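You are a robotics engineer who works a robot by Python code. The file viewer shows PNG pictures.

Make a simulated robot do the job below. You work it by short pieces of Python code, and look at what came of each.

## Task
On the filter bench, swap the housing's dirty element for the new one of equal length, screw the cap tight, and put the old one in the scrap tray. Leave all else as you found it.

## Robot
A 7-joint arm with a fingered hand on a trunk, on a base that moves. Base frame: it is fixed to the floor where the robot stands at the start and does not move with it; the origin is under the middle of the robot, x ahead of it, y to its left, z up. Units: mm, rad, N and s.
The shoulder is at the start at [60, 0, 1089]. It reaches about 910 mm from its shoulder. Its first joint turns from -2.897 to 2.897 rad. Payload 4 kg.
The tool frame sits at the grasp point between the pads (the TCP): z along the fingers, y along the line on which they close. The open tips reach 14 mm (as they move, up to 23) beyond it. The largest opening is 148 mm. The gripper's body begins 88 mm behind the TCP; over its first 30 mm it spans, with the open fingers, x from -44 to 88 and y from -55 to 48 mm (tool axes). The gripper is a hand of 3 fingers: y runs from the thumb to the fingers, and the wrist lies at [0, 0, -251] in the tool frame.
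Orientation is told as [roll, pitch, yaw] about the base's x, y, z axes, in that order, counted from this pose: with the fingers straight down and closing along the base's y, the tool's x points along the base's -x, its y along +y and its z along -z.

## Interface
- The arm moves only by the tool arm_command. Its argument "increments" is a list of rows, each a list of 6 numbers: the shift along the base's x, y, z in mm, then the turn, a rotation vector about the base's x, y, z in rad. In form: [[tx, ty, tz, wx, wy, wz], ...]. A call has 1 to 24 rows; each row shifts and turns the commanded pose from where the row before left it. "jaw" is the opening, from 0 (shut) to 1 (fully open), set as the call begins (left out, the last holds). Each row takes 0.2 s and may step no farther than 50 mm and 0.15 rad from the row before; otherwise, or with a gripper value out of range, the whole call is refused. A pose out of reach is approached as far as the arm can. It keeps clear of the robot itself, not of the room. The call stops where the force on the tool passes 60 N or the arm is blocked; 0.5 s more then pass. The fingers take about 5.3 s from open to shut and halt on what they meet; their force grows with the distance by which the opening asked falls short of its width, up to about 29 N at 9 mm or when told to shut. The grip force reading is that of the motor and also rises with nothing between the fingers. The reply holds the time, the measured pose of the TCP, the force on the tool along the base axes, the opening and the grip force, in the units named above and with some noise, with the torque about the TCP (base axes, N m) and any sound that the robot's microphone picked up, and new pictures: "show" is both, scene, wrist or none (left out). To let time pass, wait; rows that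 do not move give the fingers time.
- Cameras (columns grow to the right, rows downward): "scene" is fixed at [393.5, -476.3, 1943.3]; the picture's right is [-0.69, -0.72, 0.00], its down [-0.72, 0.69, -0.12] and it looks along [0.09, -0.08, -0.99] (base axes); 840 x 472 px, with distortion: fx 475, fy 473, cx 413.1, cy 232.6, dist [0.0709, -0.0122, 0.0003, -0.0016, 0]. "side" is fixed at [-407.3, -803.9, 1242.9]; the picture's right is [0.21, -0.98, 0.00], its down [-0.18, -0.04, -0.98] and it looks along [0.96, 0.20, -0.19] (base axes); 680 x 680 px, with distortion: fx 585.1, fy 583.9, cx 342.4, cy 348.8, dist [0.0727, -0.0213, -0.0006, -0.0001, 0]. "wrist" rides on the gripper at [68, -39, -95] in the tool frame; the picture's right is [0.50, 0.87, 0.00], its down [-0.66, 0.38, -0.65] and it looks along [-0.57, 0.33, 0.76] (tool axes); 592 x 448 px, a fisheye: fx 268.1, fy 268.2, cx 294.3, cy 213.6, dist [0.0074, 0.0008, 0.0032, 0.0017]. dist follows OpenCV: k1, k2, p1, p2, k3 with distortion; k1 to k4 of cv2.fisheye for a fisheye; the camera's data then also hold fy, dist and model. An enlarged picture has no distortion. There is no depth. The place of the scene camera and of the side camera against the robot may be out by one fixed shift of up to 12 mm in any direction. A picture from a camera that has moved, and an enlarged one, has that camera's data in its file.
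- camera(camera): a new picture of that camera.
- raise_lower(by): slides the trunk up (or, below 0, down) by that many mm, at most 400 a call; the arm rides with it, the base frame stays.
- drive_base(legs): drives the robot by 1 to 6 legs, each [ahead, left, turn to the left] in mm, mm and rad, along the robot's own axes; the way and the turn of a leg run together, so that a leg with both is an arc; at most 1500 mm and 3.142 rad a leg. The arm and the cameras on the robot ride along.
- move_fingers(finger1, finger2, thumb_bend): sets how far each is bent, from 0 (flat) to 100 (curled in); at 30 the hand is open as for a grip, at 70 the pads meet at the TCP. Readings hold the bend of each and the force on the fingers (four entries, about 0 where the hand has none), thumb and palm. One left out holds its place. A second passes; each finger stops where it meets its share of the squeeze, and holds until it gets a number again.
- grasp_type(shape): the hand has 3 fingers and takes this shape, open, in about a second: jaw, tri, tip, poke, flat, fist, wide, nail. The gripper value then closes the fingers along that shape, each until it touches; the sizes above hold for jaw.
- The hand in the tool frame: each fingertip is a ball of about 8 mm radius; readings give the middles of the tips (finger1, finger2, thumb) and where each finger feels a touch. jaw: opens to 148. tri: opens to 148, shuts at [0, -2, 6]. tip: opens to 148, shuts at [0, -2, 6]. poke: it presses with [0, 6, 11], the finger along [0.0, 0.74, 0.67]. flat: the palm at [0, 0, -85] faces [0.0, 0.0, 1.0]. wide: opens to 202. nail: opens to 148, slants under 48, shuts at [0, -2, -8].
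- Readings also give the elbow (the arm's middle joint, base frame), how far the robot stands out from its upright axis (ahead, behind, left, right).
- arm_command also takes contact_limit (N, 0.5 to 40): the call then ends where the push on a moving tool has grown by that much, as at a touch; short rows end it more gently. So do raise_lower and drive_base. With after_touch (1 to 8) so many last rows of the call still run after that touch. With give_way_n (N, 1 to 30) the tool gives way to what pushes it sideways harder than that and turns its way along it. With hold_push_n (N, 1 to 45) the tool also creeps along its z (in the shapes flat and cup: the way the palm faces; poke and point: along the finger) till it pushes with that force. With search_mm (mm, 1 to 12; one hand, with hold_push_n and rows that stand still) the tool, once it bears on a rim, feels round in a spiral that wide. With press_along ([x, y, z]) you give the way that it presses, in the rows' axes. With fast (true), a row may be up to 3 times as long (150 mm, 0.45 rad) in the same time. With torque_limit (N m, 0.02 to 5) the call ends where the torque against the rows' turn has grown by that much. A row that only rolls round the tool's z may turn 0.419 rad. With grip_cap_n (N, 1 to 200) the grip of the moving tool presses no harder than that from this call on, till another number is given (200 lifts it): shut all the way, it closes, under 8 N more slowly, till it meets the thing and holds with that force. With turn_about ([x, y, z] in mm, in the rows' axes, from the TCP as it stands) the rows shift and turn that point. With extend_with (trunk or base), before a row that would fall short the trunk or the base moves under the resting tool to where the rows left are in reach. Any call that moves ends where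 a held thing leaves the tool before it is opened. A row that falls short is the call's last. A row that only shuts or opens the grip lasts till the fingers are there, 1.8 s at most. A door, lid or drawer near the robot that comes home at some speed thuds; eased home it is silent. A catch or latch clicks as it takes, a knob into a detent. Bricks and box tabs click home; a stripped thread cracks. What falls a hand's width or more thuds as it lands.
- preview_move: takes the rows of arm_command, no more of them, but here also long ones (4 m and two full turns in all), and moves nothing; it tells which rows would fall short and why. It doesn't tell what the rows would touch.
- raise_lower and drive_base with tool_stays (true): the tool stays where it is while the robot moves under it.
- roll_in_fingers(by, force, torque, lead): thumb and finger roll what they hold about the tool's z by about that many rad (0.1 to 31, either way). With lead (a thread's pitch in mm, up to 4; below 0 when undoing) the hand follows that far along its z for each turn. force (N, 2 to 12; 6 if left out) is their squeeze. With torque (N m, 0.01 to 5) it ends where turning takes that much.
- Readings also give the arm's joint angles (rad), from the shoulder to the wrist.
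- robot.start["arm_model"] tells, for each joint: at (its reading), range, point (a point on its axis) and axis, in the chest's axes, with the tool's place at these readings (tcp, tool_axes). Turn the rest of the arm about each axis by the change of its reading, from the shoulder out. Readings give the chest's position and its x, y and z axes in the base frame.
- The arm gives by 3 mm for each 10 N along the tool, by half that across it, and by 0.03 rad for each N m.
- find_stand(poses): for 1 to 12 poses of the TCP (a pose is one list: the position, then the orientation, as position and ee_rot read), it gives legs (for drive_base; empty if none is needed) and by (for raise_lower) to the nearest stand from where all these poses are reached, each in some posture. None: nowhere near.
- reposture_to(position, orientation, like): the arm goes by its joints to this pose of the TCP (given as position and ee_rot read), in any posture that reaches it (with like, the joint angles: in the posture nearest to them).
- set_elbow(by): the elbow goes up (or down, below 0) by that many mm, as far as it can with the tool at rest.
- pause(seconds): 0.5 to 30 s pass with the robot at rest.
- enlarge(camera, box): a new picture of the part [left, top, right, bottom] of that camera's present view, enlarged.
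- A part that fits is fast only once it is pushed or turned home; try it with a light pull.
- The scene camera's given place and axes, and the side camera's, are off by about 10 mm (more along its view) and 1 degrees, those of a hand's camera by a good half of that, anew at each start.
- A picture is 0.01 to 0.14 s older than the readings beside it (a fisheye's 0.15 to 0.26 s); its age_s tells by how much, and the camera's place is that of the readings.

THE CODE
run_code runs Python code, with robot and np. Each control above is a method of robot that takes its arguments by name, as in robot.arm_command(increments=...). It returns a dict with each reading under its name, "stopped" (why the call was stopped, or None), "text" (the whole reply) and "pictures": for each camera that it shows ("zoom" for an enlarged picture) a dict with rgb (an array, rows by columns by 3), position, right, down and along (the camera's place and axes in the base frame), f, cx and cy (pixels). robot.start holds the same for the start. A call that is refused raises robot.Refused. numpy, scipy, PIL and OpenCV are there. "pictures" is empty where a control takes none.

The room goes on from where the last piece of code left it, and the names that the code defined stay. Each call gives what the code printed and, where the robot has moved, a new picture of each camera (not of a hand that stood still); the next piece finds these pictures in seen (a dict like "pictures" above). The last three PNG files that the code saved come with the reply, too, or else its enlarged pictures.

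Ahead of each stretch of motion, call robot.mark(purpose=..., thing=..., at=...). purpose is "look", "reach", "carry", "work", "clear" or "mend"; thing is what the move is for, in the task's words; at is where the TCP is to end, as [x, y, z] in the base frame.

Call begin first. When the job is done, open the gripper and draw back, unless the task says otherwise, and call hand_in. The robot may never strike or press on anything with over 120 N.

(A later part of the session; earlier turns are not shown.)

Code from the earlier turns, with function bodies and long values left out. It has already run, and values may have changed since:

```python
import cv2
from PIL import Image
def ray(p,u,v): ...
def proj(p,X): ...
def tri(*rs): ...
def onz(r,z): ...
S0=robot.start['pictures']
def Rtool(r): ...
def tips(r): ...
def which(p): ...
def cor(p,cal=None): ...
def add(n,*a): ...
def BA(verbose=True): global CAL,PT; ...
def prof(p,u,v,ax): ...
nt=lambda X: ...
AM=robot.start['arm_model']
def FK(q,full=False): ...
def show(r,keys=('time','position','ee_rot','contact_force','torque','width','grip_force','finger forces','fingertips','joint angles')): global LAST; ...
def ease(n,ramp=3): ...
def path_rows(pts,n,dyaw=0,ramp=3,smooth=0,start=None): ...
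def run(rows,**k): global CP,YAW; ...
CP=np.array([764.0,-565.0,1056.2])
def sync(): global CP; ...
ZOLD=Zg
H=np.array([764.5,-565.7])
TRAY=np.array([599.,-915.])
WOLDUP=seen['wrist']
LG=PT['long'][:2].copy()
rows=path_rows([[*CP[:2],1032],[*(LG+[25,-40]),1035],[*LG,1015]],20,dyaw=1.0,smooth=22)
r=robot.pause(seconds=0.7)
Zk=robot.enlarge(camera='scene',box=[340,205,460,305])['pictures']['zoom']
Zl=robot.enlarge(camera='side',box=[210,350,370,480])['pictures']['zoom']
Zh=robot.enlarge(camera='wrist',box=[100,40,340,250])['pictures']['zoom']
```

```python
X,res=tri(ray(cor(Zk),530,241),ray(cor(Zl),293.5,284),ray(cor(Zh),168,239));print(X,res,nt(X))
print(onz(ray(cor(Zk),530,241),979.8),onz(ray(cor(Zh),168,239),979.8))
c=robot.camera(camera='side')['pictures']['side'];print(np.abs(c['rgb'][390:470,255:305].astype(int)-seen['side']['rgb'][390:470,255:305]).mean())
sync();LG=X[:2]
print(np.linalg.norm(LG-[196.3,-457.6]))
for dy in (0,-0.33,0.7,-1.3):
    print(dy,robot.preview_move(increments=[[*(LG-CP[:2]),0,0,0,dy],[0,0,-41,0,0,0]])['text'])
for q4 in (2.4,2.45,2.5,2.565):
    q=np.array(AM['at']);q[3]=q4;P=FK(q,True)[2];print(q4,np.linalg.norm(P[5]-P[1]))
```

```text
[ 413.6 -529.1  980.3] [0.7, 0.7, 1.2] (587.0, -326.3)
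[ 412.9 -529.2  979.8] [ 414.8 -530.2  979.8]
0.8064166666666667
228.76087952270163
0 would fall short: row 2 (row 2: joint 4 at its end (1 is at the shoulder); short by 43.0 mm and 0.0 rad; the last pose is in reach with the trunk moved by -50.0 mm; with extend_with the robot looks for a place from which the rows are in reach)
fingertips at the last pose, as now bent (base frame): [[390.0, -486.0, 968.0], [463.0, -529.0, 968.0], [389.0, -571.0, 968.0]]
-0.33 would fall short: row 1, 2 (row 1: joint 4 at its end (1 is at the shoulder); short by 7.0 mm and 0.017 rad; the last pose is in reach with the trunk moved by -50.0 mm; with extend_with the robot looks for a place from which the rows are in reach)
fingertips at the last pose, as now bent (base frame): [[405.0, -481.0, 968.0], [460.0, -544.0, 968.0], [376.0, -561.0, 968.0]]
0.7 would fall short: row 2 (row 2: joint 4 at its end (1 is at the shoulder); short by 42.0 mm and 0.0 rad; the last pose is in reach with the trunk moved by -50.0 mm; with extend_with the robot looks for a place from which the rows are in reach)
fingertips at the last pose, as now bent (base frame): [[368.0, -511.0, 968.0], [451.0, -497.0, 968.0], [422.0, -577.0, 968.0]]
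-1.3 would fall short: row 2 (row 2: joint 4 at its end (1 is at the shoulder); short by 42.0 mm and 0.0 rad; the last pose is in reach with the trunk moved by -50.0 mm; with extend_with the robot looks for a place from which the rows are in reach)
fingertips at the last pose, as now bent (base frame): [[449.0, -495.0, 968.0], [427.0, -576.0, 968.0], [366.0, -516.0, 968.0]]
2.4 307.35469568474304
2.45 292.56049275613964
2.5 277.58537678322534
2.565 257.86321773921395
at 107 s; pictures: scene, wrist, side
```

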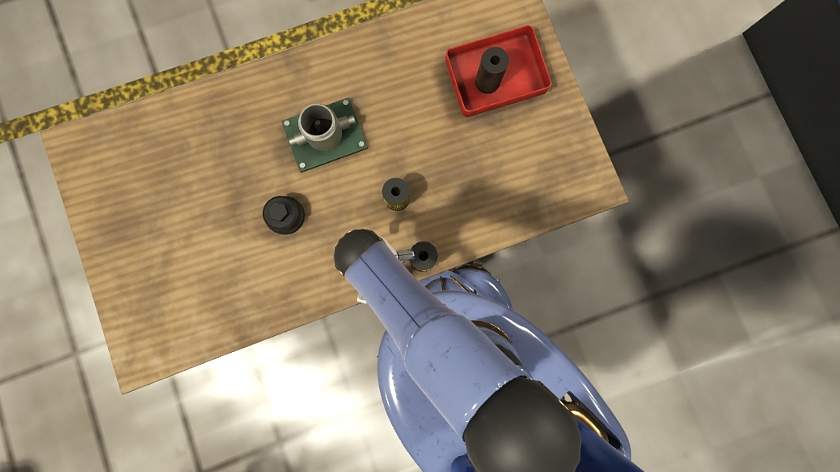

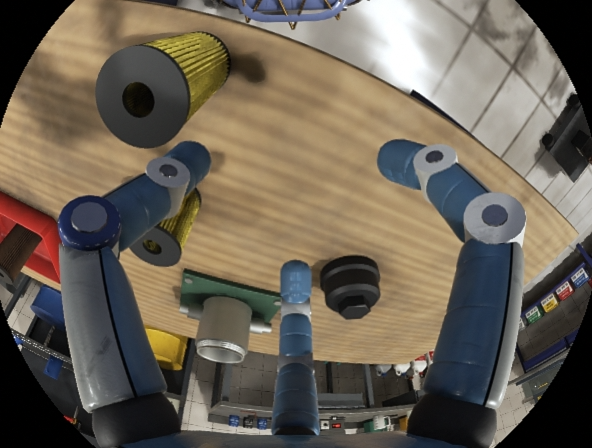

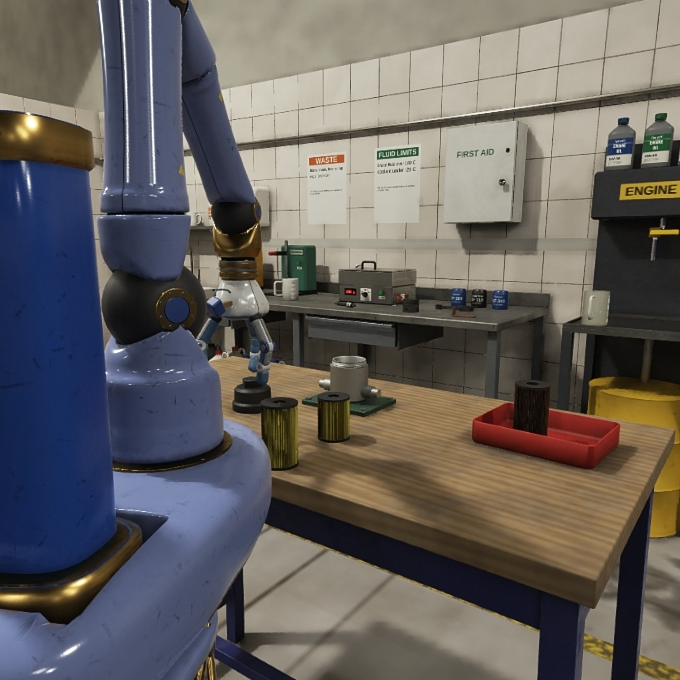

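```python
for z in (900,940,980): print(z,[nt(onz(ray(cor(Zk),*uv),z)) for uv in [(570,414),(610,407),(650,405),(750,415)]],nt(onz(ray(cor(S0['scene']),415,297),z)))
print('edge',nt(onz(ray(cor(Zk),640,311),877.5)))
rows=path_rows([[*LG,1042]],7,dyaw=0,ramp=3)
t=robot.preview_move(increments=rows.tolist())['text'];print(t)
if t.startswith('every'):
    robot.mark(purpose='reach',thing='new element of equal length',at=[*LG,974])
    r=run(rows,jaw=0.6)
    Zh=robot.enlarge(camera='wrist',box=[200,40,390,230])['pictures']['zoom']
    print(proj(cor(Zh),[*LG,980]))
```

```text
900 [(511.3, -318.8), (507.8, -336.9), (502.2, -354.0), (482.0, -394.5)] (514.6, -281.7)
940 [(512.3, -317.6), (509.0, -334.8), (503.6, -351.3), (484.1, -390.2)] (515.5, -281.9)
980 [(513.3, -316.3), (510.1, -332.8), (504.9, -348.7), (486.2, -385.9)] (516.4, -282.1)
edge (543.3, -366.9)
every row is in reach
fingertips at the last pose, as now bent (base frame): [[390.0, -486.0, 1037.0], [463.0, -529.0, 1037.0], [389.0, -571.0, 1037.0]]
stopped: None | time: 109.1 | position: [413.7, -528.9, 1043.5] | ee_rot: [0.003, -0.004, -0.535] | contact_force: [-1.1, -0.3, -0.1] | torque: [0.01, 0.01, 0.03] | width: 87.9 | grip_force: 0.0 | finger forces: [0.1, 0.1, 0.0, 0.0, 0.0, 0.0] | fingertips: [[45.9, 26.2, 6.4], [-45.3, 25.8, 5.8], [1.0, -52.2, 5.5]] | joint angles: [0.805, -0.232, 0.429, 2.525, 0.133, 0.827, -1.503]
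  extra {"joints allow a turn about the tool's z of": [5.76, -1.571]}
  CP [ 413.6 -529.1 1042. ] chest z 1150.7
[[289.717 370.224]]
at 109 s; pictures: scene, wrist, side, 136_zoom.png
```

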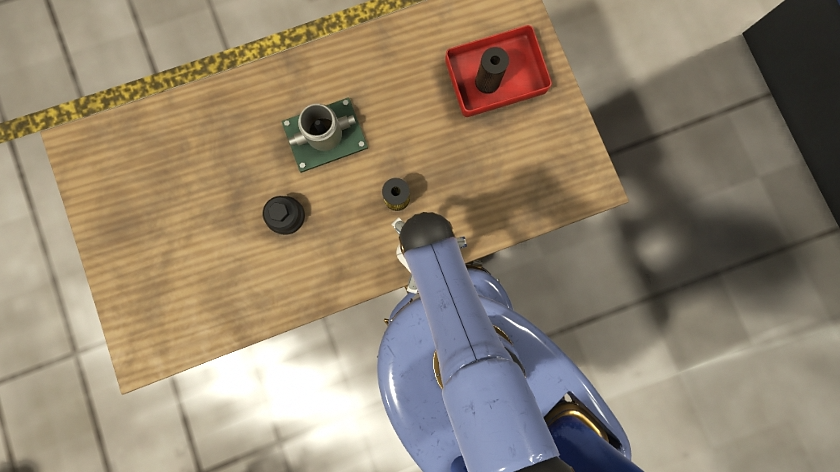

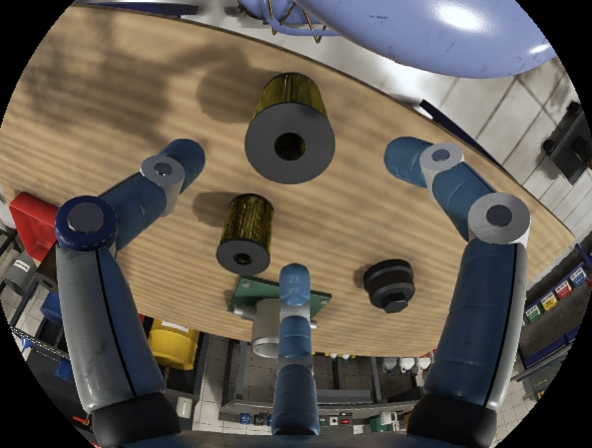

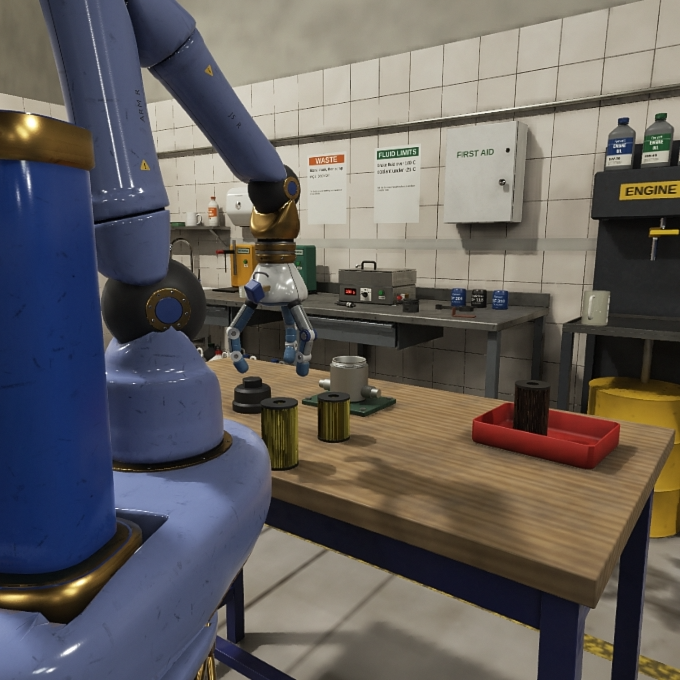

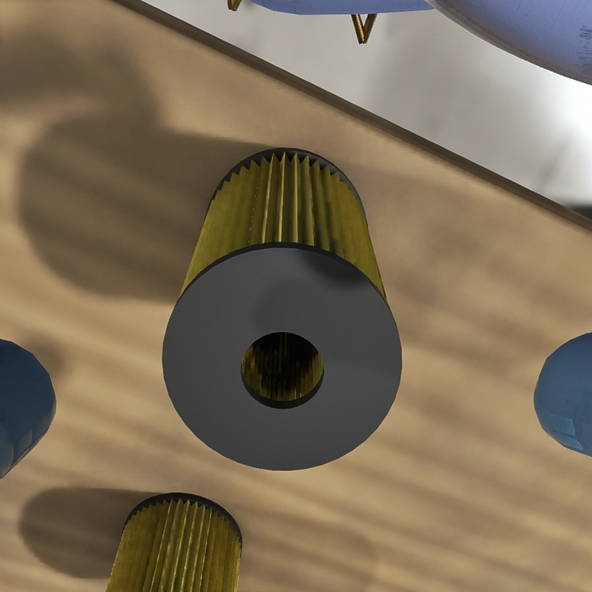

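```python
print(onz(ray(cor(Zh),282.5,371.5),980))
r=robot.raise_lower(by=-69,contact_limit=8);show(r);sync()
Zh=robot.enlarge(camera='wrist',box=[200,90,390,280])['pictures']['zoom']
print(proj(cor(Zh),[*CP[:2],980]))
```

```text
[ 413.9 -530.9  980. ]
stopped: None | time: 113.9 | position: [414.7, -528.3, 973.4] | ee_rot: [0.002, -0.004, -0.535] | contact_force: [0.3, 0.8, -0.1] | torque: [0.0, 0.01, -0.03] | width: 87.9 | grip_force: 0.1 | finger forces: [0.0, 0.1, 0.0, 0.2, 0.1, 0.0] | fingertips: [[45.9, 26.2, 6.4], [-45.3, 25.8, 5.8], [1.0, -52.2, 5.5]] | joint angles: [0.805, -0.229, 0.433, 2.525, 0.129, 0.826, -1.496]
[[286.351 403.914]]
at 114 s; pictures: scene, wrist, side, 139_zoom.png
```

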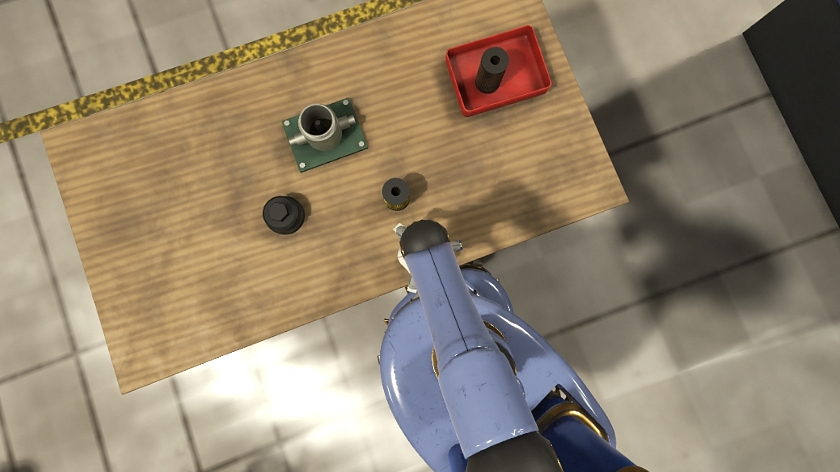

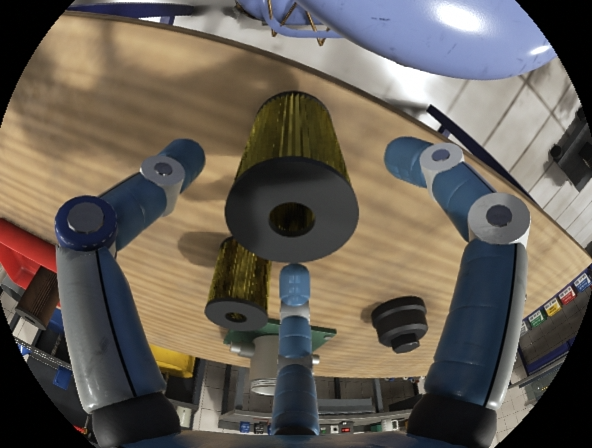

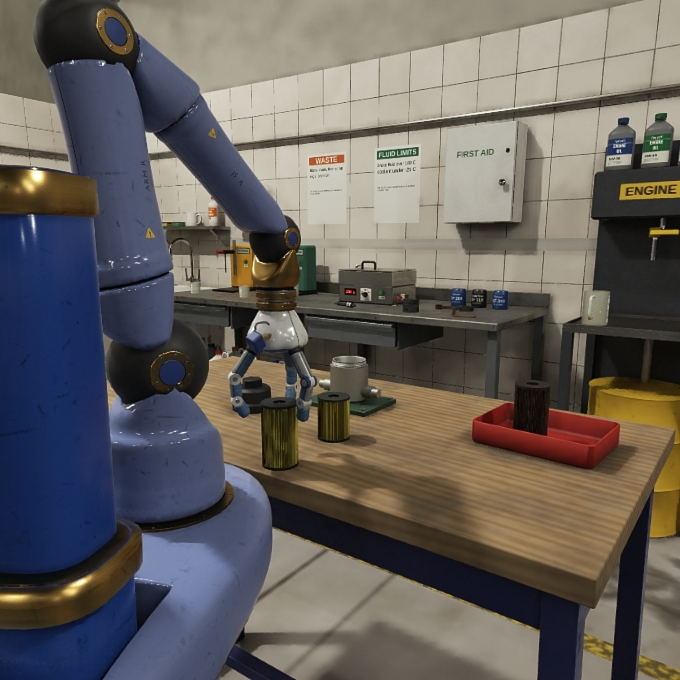

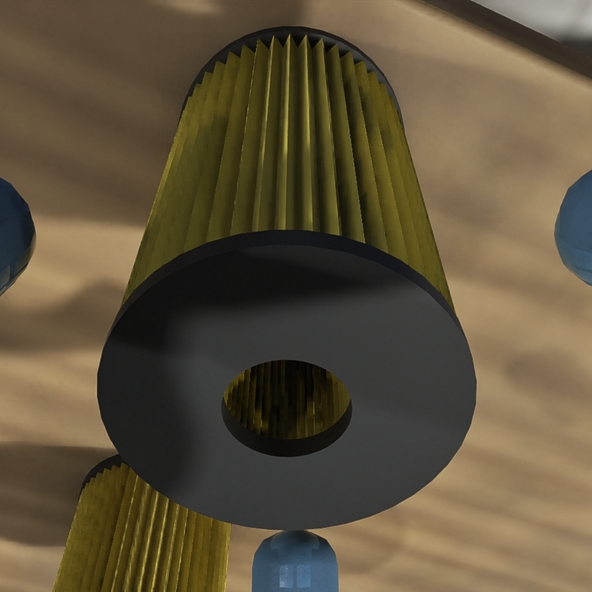

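```python
r=run([[-0.8,-1.8,0,0,0,0]]+[[0]*6]*8,jaw=0.0,grip_cap_n=20)
WNEW=robot.camera(camera='wrist')['pictures']['wrist'];RNEW=r
a=np.concatenate([WOLDUP['rgb'][70:300,180:410],WNEW['rgb'][70:300,180:410]],1)
Image.fromarray(cv2.resize(a,None,fx=2.5,fy=2.5,interpolation=cv2.INTER_CUBIC)).save('a.png')
```

```text
stopped: None | time: 116.1 | position: [412.3, -531.2, 973.4] | ee_rot: [0.002, -0.004, -0.537] | contact_force: [0.2, 0.2, 0.1] | torque: [0.01, -0.01, 0.01] | width: 50.1 | grip_force: 19.8 | finger forces: [18.1, 17.5, 0.0, 0.0, 18.6, 0.0] | fingertips: [[29.5, 17.8, 5.1], [-29.0, 16.9, 5.9], [0.0, -29.1, 4.9]] | joint angles: [0.808, -0.227, 0.426, 2.529, 0.127, 0.819, -1.506]
  extra {'mean force': [0.01, -0.24, 0.11], 'touch': [[25.2, 14.5, 4.8], [-25.2, 15.2, 4.7], [0.3, -24.1, 4.8]], "joints allow a turn about the tool's z of": [5.76, -1.571]}
  CP [ 413.9 -530.1  973.4] chest z 1081.5
at 116 s; pictures: scene, wrist, side, a.png
```

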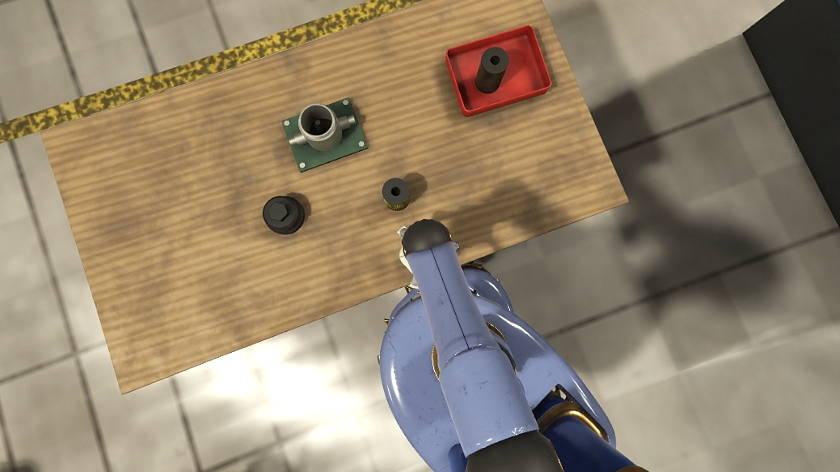

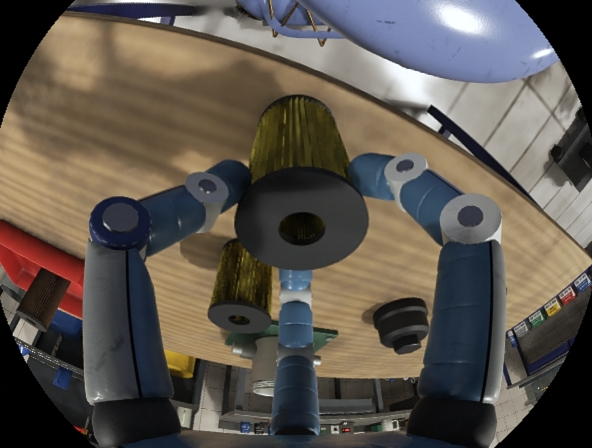

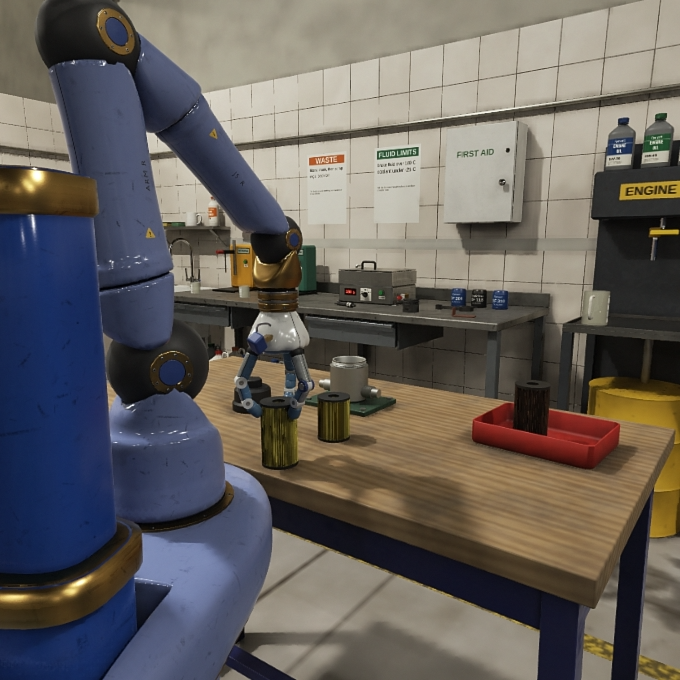

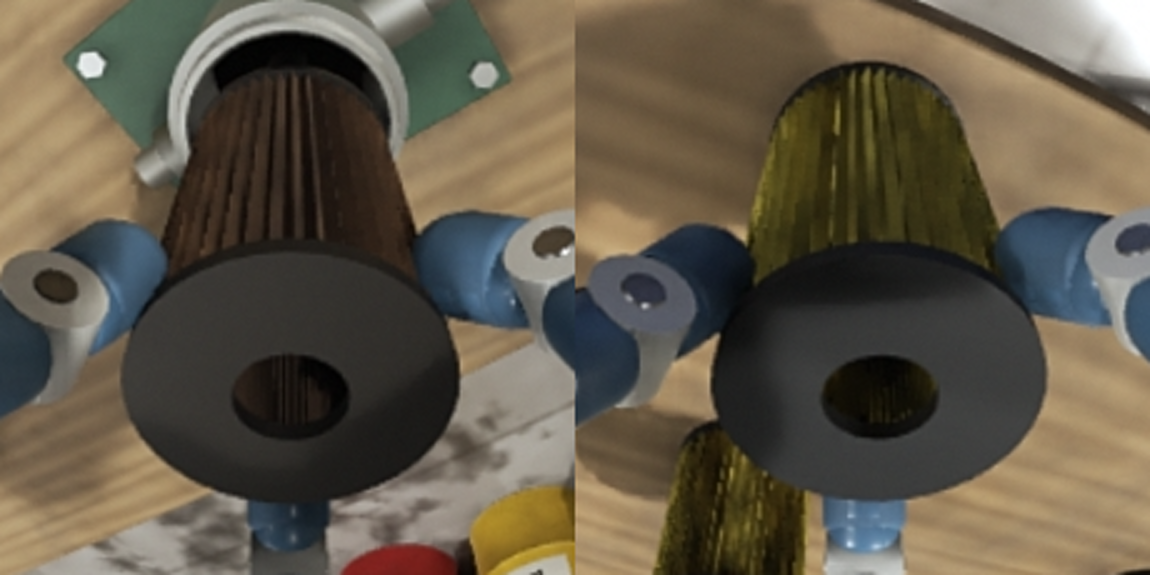

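```python
sync()
rows=path_rows([[CP[0]+6,CP[1],1092],[H[0]-20,H[1],1096],[H[0]+1.5,H[1]-0.6,1082]],22,dyaw=1.8,smooth=25)
rows[:,3]-=0.000/22;rows[:,4]+=0.004/22
t=robot.preview_move(increments=rows.tolist())['text'];print(t);print((CP+np.cumsum(rows[:,:3],0)).round())
if t.startswith('every'):
    robot.mark(purpose='carry',thing='new element of equal length',at=[*H,997])
    r=run(rows)
    Zg=robot.enlarge(camera='side',box=[290,280,410,410])['pictures']['zoom']
    Zh=robot.enlarge(camera='wrist',box=[180,40,410,280])['pictures']['zoom']
    Zj=robot.enlarge(camera='scene',box=[270,80,390,185])['pictures']['zoom']
```

```text
every row is in reach
fingertips at the last pose, as now bent (base frame): [[741.0, -589.0, 1078.0], [760.0, -533.0, 1078.0], [795.0, -575.0, 1078.0]]
[[ 413. -531.  981.]
 [ 413. -531.  997.]
 [ 415. -531. 1021.]
 [ 416. -531. 1044.]
 [ 417. -531. 1068.]
 [ 424. -532. 1086.]
 [ 441. -534. 1092.]
 [ 465. -536. 1093.]
 [ 488. -539. 1093.]
 [ 512. -541. 1093.]
 [ 535. -544. 1093.]
 [ 559. -546. 1094.]
 [ 582. -549. 1094.]
 [ 606. -551. 1094.]
 [ 629. -553. 1095.]
 [ 653. -556. 1095.]
 [ 676. -558. 1095.]
 [ 700. -561. 1095.]
 [ 723. -563. 1096.]
 [ 745. -565. 1092.]
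 [ 759. -566. 1086.]
 [ 766. -566. 1082.]]
stopped: None | time: 121.3 | position: [767.3, -565.2, 1080.7] | ee_rot: [0.002, 0.005, 1.264] | contact_force: [-0.7, -0.3, 0.5] | torque: [-0.02, -0.01, -0.04] | width: 49.5 | grip_force: 19.5 | finger forces: [18.1, 17.2, 0.0, 0.0, 18.5, 0.1] | fingertips: [[29.6, 16.9, 4.9], [-27.4, 17.5, 5.7], [0.0, -29.6, 5.5]] | joint angles: [0.384, 0.785, 0.452, 0.833, -0.319, 1.58, -2.882]
  extra {'touch': [[25.8, 14.2, 5.4], [-24.4, 14.2, 4.3], [0.6, -24.7, 5.2]], "joints allow a turn about the tool's z of": [6.283, -0.175]}
  CP [ 766.  -566.3 1082. ] chest z 1082.0
at 121 s; pictures: scene, wrist, side, 146_zoom.png, 147_zoom.png, 148_zoom.png
```

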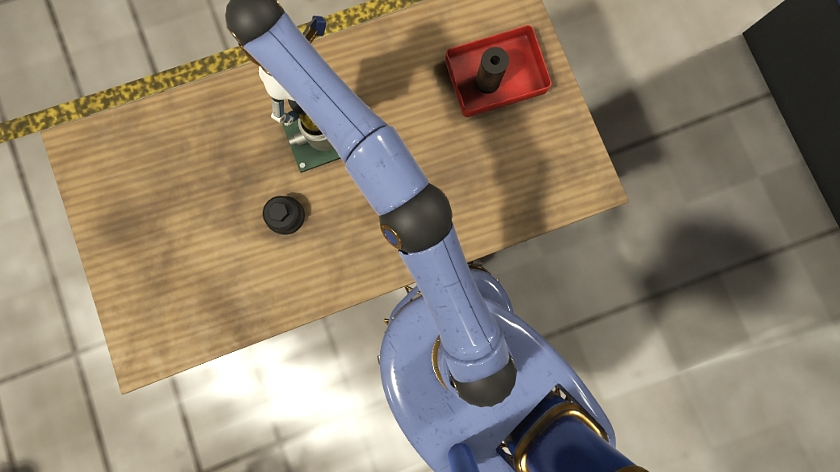

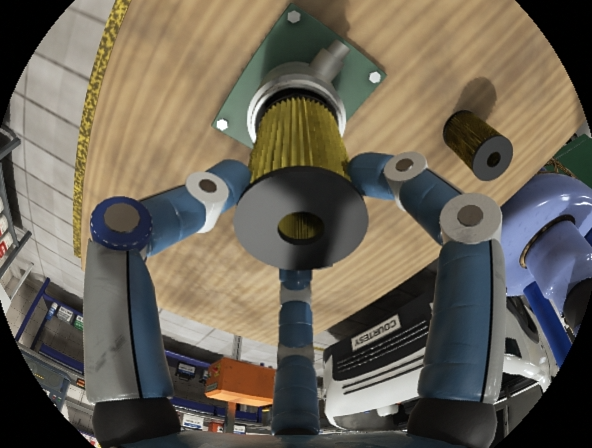

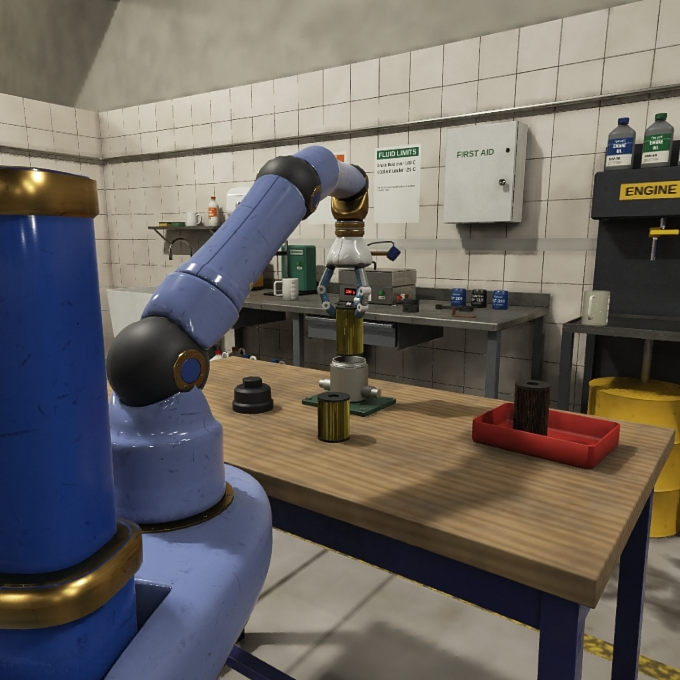

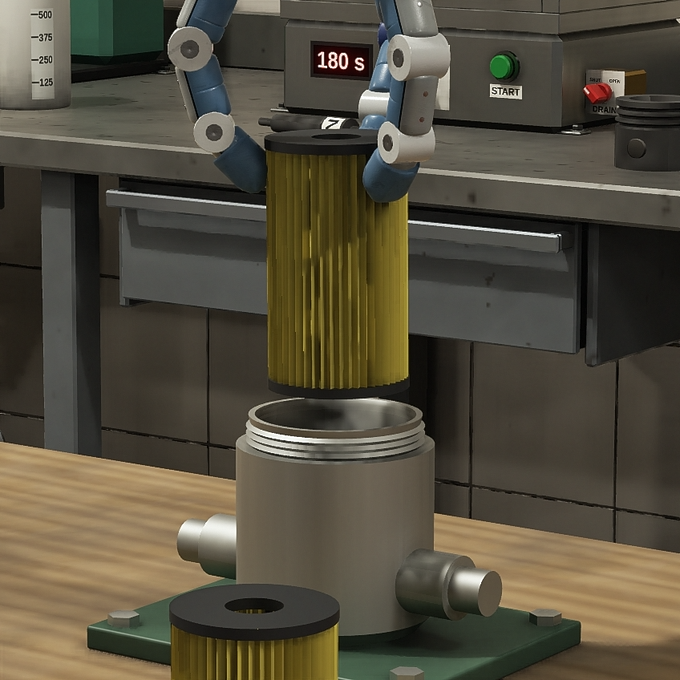

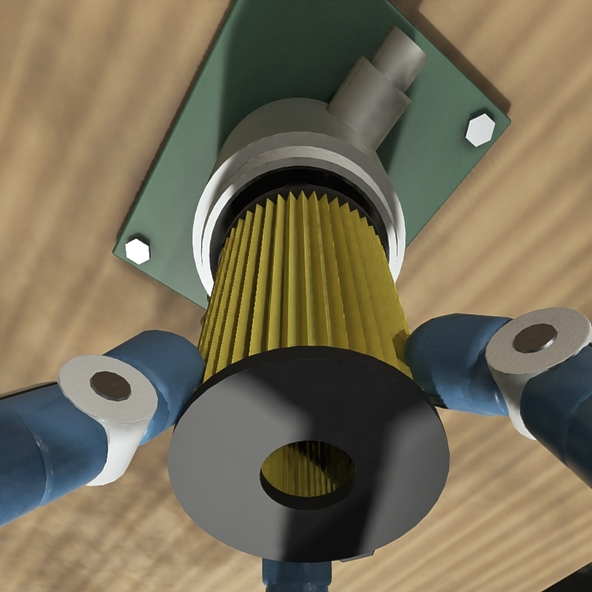

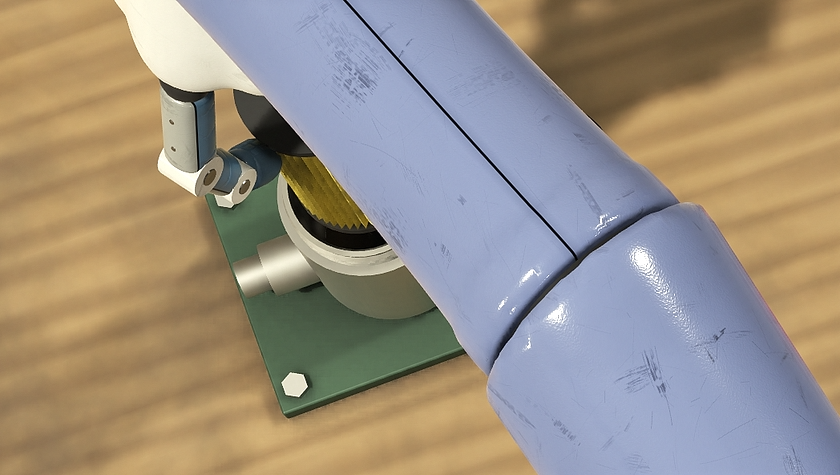

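```python
sync()
rows=np.zeros((18,6));rows[:,2]=-4.7
rows[:3,0]=1.4/3;rows[:3,1]=0.3/3;rows[:3,3]=0.013/3;rows[:3,4]=0.005/3
r=run(rows,contact_limit=7)
print(r['text'])
Zg=robot.enlarge(camera='side',box=[290,280,410,410])['pictures']['zoom']
```

```text
stopped: None | time: 125.4 | position: [768.2, -566.2, 998.6] | ee_rot: [0.006, -0.004, 1.264] | contact_force: [-0.5, 0.4, -0.5] | torque: [0.01, 0.05, 0.0] | width: 49.3 | grip_force: 20.2 | finger forces: [18.0, 18.0, 0.0, 0.0, 18.5, 0.0] | fingertips: [[29.6, 16.9, 4.9], [-28.8, 16.4, 5.1], [0.6, -29.7, 6.0]] | joint angles: [0.422, 0.813, 0.447, 1.047, -0.321, 1.349, -2.855]
  extra {'touch': [[26.0, 14.1, 5.7], [-25.2, 14.6, 5.4], [0.6, -24.6, 6.0]], "joints allow a turn about the tool's z of": [6.283, -0.175]}
  CP [ 768.7 -564.9  996.1] chest z 1082.0
time: 125.4
position: [768.2, -566.2, 998.6]
ee_rot: [0.006, -0.004, 1.264]
contact_force: [-0.5, 0.4, -0.5]
torque: [0.01, 0.05, 0.0]
width: 49.3
grip_force: 20.2
shape: jaw
bend: [56.0, 57.0, 58.0]
finger forces: [18.0, 18.0, 0.0, 0.0, 18.5, 0.0]
fingertips: [[29.6, 16.9, 4.9], [-28.8, 16.4, 5.1], [0.6, -29.7, 6.0]]
touch: [[26.0, 14.1, 5.7], [-25.2, 14.6, 5.4], [0.6, -24.6, 6.0]]
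joint angles: [0.422, 0.813, 0.447, 1.047, -0.321, 1.349, -2.855]
elbow: [445.3, -549.0, 1288.5]
joints allow a turn about the tool's z of: [6.283, -0.175]
trunk travel left (down, up): [-516.0, 74.0]
robot x, y, heading: [135.9, -456.0, 0.013]
stands out: [702.0, 322.0, 365.0, 303.0]
chest position: [135.4, -458.2, 1082.0]
chest axes: [[1.0, 0.0092, -0.0001], [-0.0092, 1.0, -0.0001], [0.0001, 0.0001, 1.0]]
at 125 s; pictures: scene, wrist, side, 151_zoom.png
```

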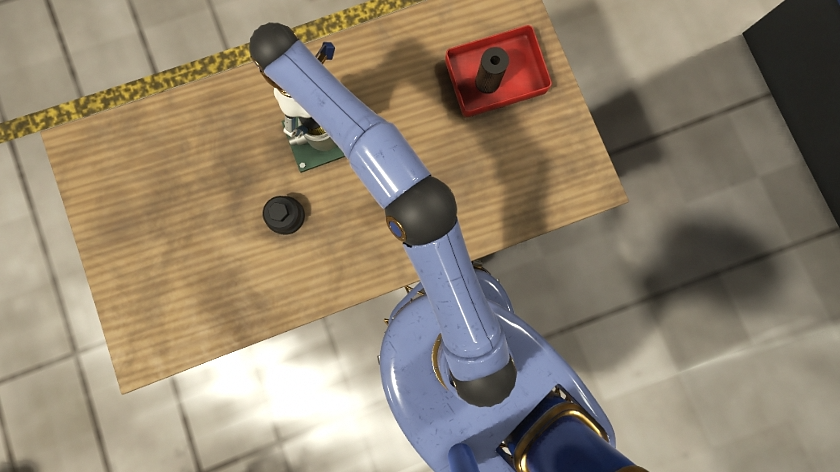

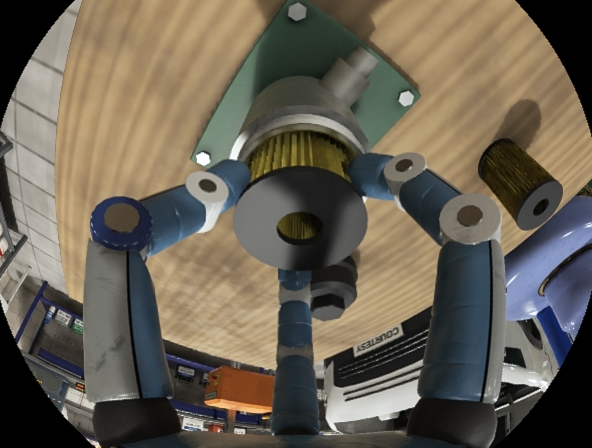

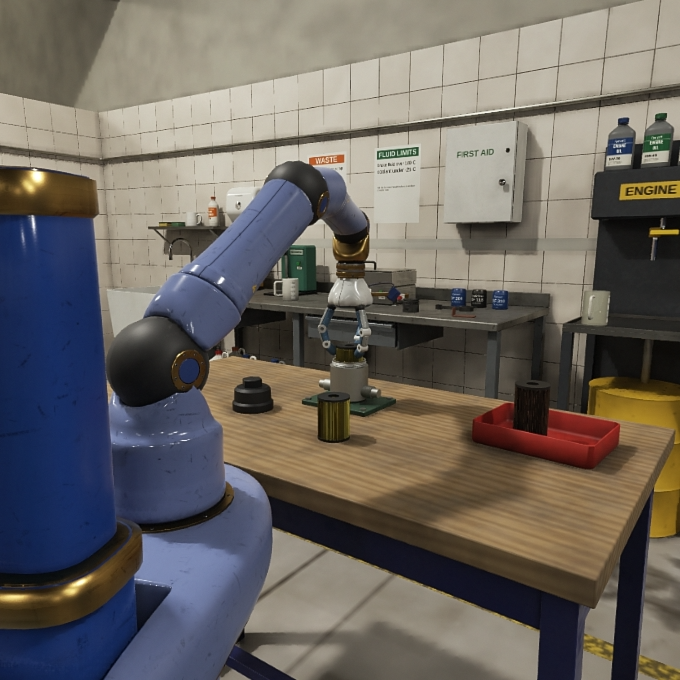

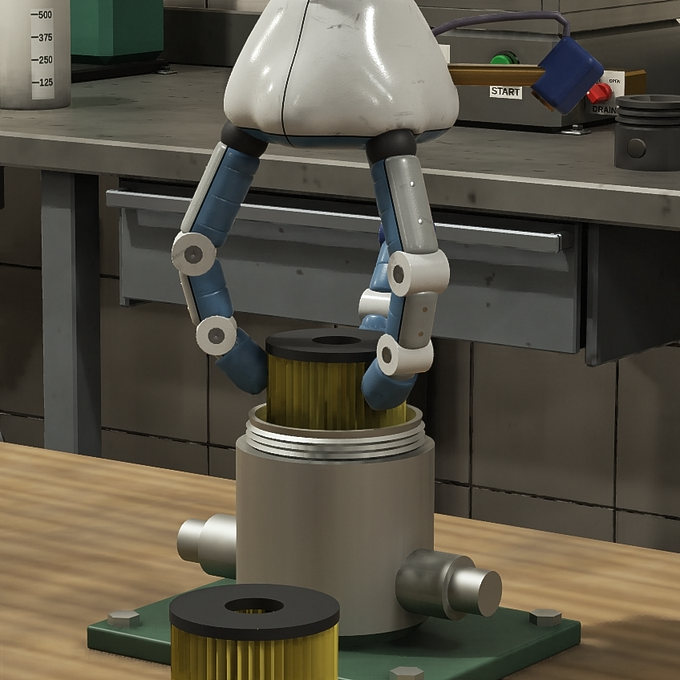

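```python
sync()
robot.mark(purpose='work',thing='new element of equal length',at=[CP[0],CP[1],995])
r=run([[0,0,-1,0,0,0]]*9,contact_limit=20)
print(r['text'])
Zg=robot.enlarge(camera='side',box=[290,280,410,410])['pictures']['zoom']
```

```text
stopped: None | time: 127.6 | position: [767.0, -565.4, 995.8] | ee_rot: [0.002, -0.006, 1.264] | contact_force: [-0.3, -0.1, 14.5] | torque: [-0.02, -0.01, 0.01] | width: 49.6 | grip_force: 20.2 | finger forces: [18.7, 19.3, 0.1, 0.0, 20.7, 0.0] | fingertips: [[29.6, 16.9, 4.9], [-28.8, 16.4, 5.1], [-0.2, -29.9, 5.2]] | joint angles: [0.422, 0.813, 0.447, 1.061, -0.323, 1.332, -2.852]
  extra {'touch': [[26.2, 14.3, 5.0], [-25.1, 14.2, 4.5], [0.0, -25.4, 5.3]], "joints allow a turn about the tool's z of": [6.283, -0.175]}
  CP [ 768.2 -566.2  989.6] chest z 1080.8
time: 127.6
position: [767.0, -565.4, 995.8]
ee_rot: [0.002, -0.006, 1.264]
contact_force: [-0.3, -0.1, 14.5]
torque: [-0.02, -0.01, 0.01]
width: 49.6
grip_force: 20.2
shape: jaw
bend: [56.0, 57.0, 58.0]
finger forces: [18.7, 19.3, 0.1, 0.0, 20.7, 0.0]
fingertips: [[29.6, 16.9, 4.9], [-28.8, 16.4, 5.1], [-0.2, -29.9, 5.2]]
touch: [[26.2, 14.3, 5.0], [-25.1, 14.2, 4.5], [0.0, -25.4, 5.3]]
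joint angles: [0.422, 0.813, 0.447, 1.061, -0.323, 1.332, -2.852]
elbow: [446.2, -552.5, 1287.7]
joints allow a turn about the tool's z of: [6.283, -0.175]
trunk travel left (down, up): [-516.0, 74.0]
robot x, y, heading: [135.9, -456.0, 0.013]
stands out: [701.0, 322.0, 365.0, 303.0]
chest position: [135.0, -458.7, 1080.8]
chest axes: [[1.0, 0.0091, 0.0008], [-0.0091, 1.0, -0.0001], [-0.0008, 0.0001, 1.0]]
at 128 s; pictures: scene, wrist, side, 154_zoom.png
```

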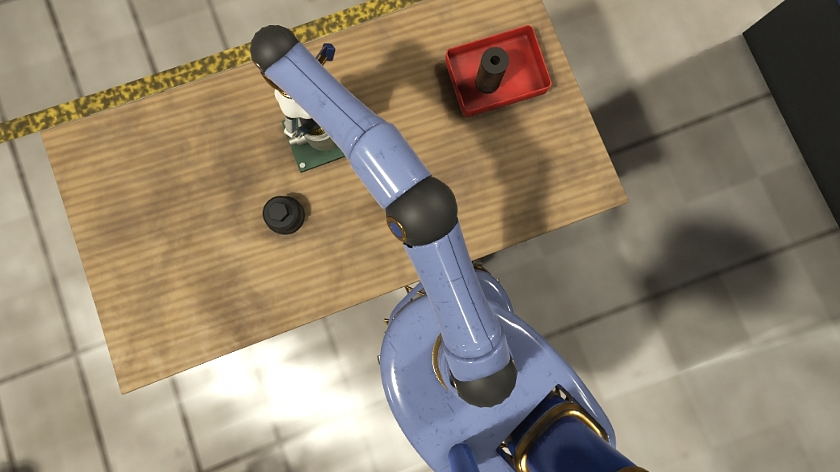

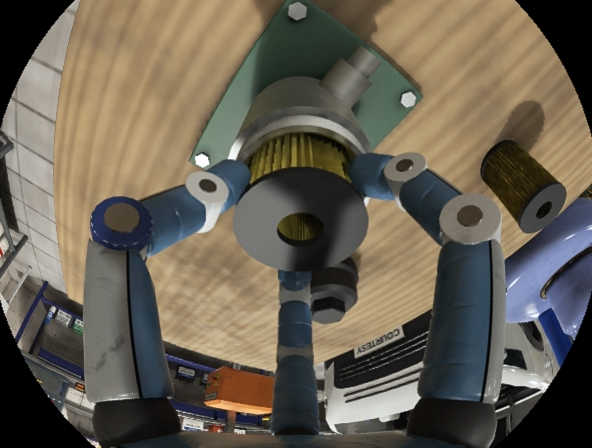

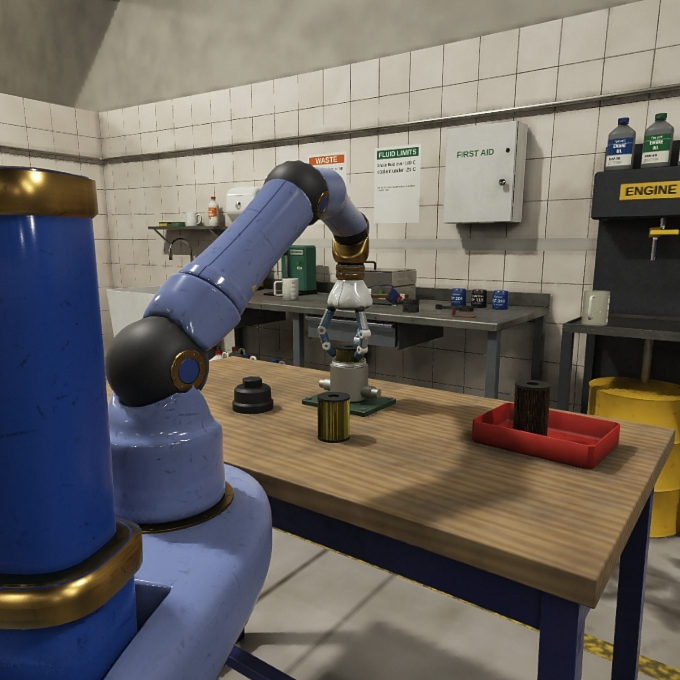

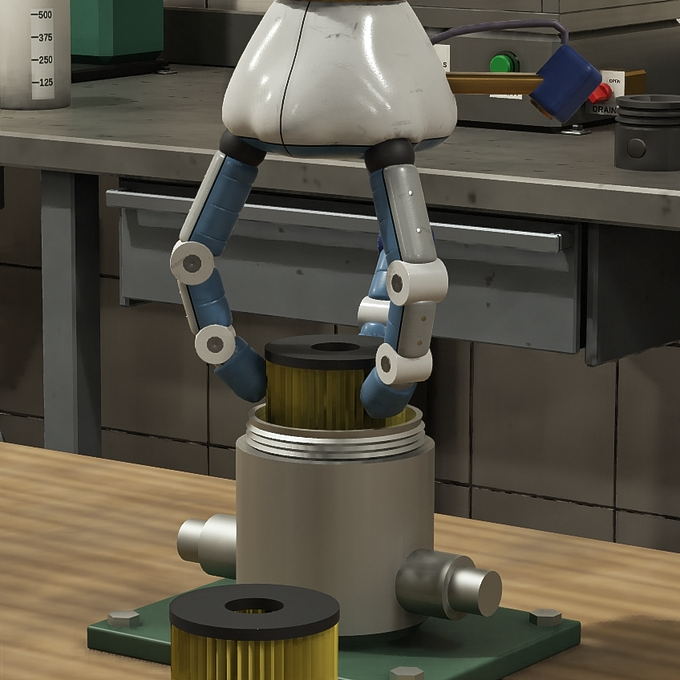

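```python
ZSEAT=Zg
r=run([[0,0,1.2,0,0,0]]*6+[[0]*6]*2)
Zg=robot.enlarge(camera='side',box=[290,280,410,410])['pictures']['zoom']
a=np.concatenate([z['rgb'][320:390,280:360] for z in (ZOLD,ZSEAT,Zg)],1)
a=(255*(a/255.)**0.6).astype(np.uint8)
Image.fromarray(cv2.resize(a,None,fx=5,fy=5,interpolation=cv2.INTER_CUBIC)).save('a.png')
```

```text
stopped: None | time: 129.3 | position: [769.6, -566.8, 995.9] | ee_rot: [0.006, -0.005, 1.266] | contact_force: [-1.1, -0.5, -0.8] | torque: [0.0, 0.04, 0.03] | width: 49.3 | grip_force: 20.3 | finger forces: [19.4, 17.6, 0.1, 0.1, 19.1, 0.0] | fingertips: [[29.9, 16.1, 4.7], [-28.2, 17.1, 5.0], [0.0, -29.8, 5.8]] | joint angles: [0.422, 0.813, 0.447, 1.054, -0.321, 1.342, -2.854]
  extra {'mean force': [-0.84, 0.11, -0.85], 'touch': [[25.9, 13.7, 4.7], [-24.4, 13.9, 5.0], [-0.2, -24.6, 6.3]], "joints allow a turn about the tool's z of": [6.283, -0.175]}
  CP [ 768.2 -566.2  996.8] chest z 1081.6
at 129 s; pictures: scene, wrist, side, a.png
```

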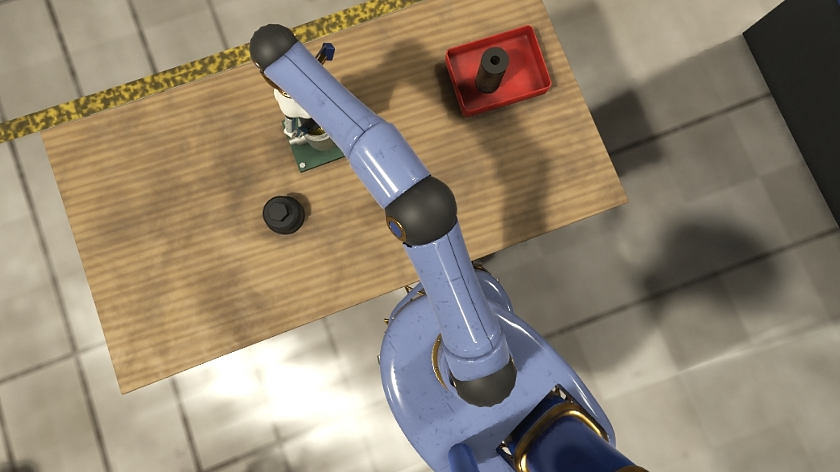

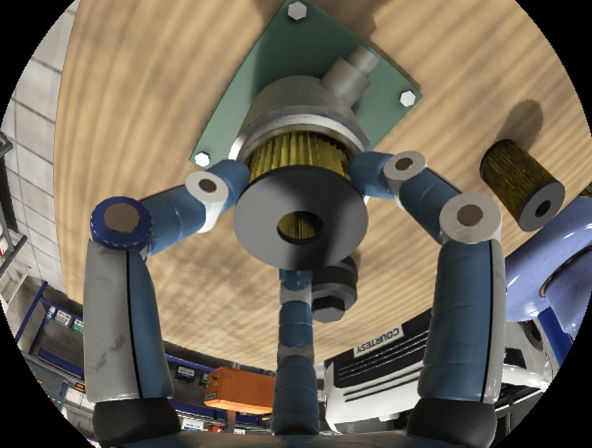

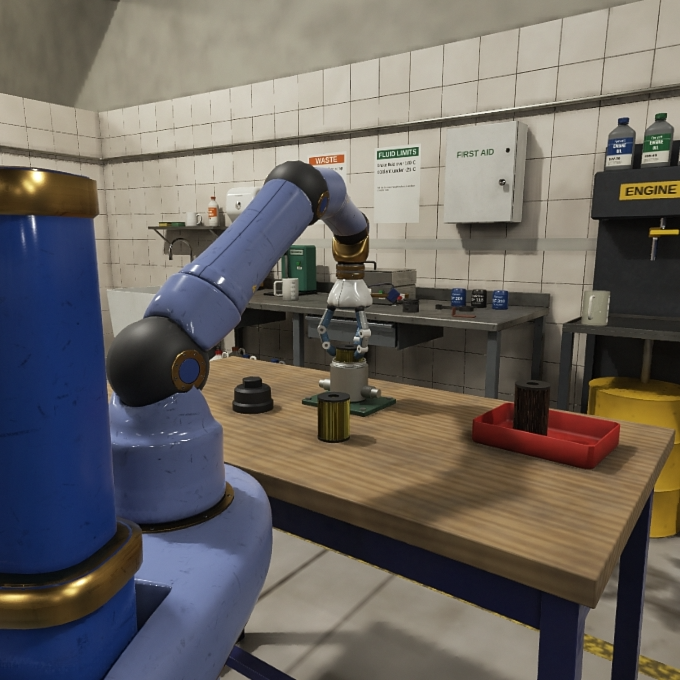

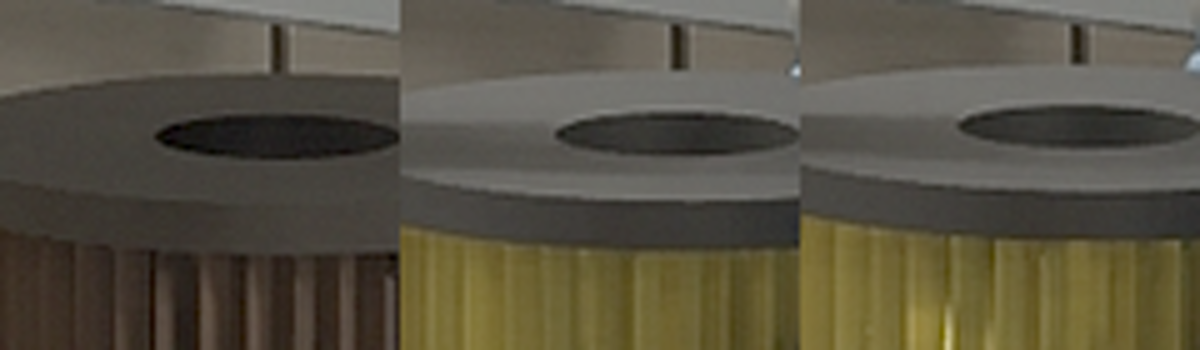

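```python
sync()
r=run([[-0.3,0.1,-2,0,0,0]]*4+[[0,0,-1.3,0,0,0]]*5+[[0]*6]*2,contact_limit=34)
print(r['text'])
ZS2=robot.enlarge(camera='side',box=[290,280,410,410])['pictures']['zoom']
a=np.concatenate([z['rgb'][320:390,280:360] for z in (ZOLD,ZSEAT,ZS2)],1)
a=(255*(a/255.)**0.6).astype(np.uint8)
Image.fromarray(cv2.resize(a,None,fx=5,fy=5,interpolation=cv2.INTER_CUBIC)).save('a.png')
```

```text
stopped: None | time: 131.7 | position: [768.1, -565.4, 994.6] | ee_rot: [-0.004, -0.007, 1.265] | contact_force: [0.7, -0.4, 25.3] | torque: [-0.09, 0.01, 0.01] | width: 50.1 | grip_force: 20.5 | finger forces: [21.6, 21.1, 0.0, 0.1, 22.6, 0.0] | fingertips: [[30.0, 17.4, 5.4], [-28.2, 17.1, 5.0], [-0.6, -30.3, 5.0]] | joint angles: [0.424, 0.81, 0.447, 1.072, -0.323, 1.319, -2.85]
  extra {'mean force': [0.97, -1.13, 25.19], 'touch': [[26.2, 13.8, 4.9], [-23.7, 14.2, 5.1], [0.8, -25.6, 5.3]], "joints allow a turn about the tool's z of": [6.283, -0.175]}
  CP [ 768.4 -566.4  981.4] chest z 1080.8
time: 131.7
position: [768.1, -565.4, 994.6]
ee_rot: [-0.004, -0.007, 1.265]
contact_force: [0.7, -0.4, 25.3]
mean force: [0.97, -1.13, 25.19]
torque: [-0.09, 0.01, 0.01]
width: 50.1
grip_force: 20.5
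shape: jaw
bend: [56.0, 57.0, 58.0]
finger forces: [21.6, 21.1, 0.0, 0.1, 22.6, 0.0]
fingertips: [[30.0, 17.4, 5.4], [-28.2, 17.1, 5.0], [-0.6, -30.3, 5.0]]
touch: [[26.2, 13.8, 4.9], [-23.7, 14.2, 5.1], [0.8, -25.6, 5.3]]
joint angles: [0.424, 0.81, 0.447, 1.072, -0.323, 1.319, -2.85]
elbow: [447.7, -549.4, 1287.8]
joints allow a turn about the tool's z of: [6.283, -0.175]
trunk travel left (down, up): [-516.0, 74.0]
robot x, y, heading: [135.9, -456.0, 0.013]
stands out: [701.0, 322.0, 365.0, 303.0]
chest position: [134.8, -458.5, 1080.8]
chest axes: [[1.0, 0.0092, 0.0016], [-0.0092, 1.0, -0.0003], [-0.0016, 0.0002, 1.0]]
at 132 s; pictures: scene, wrist, side, a.png
```

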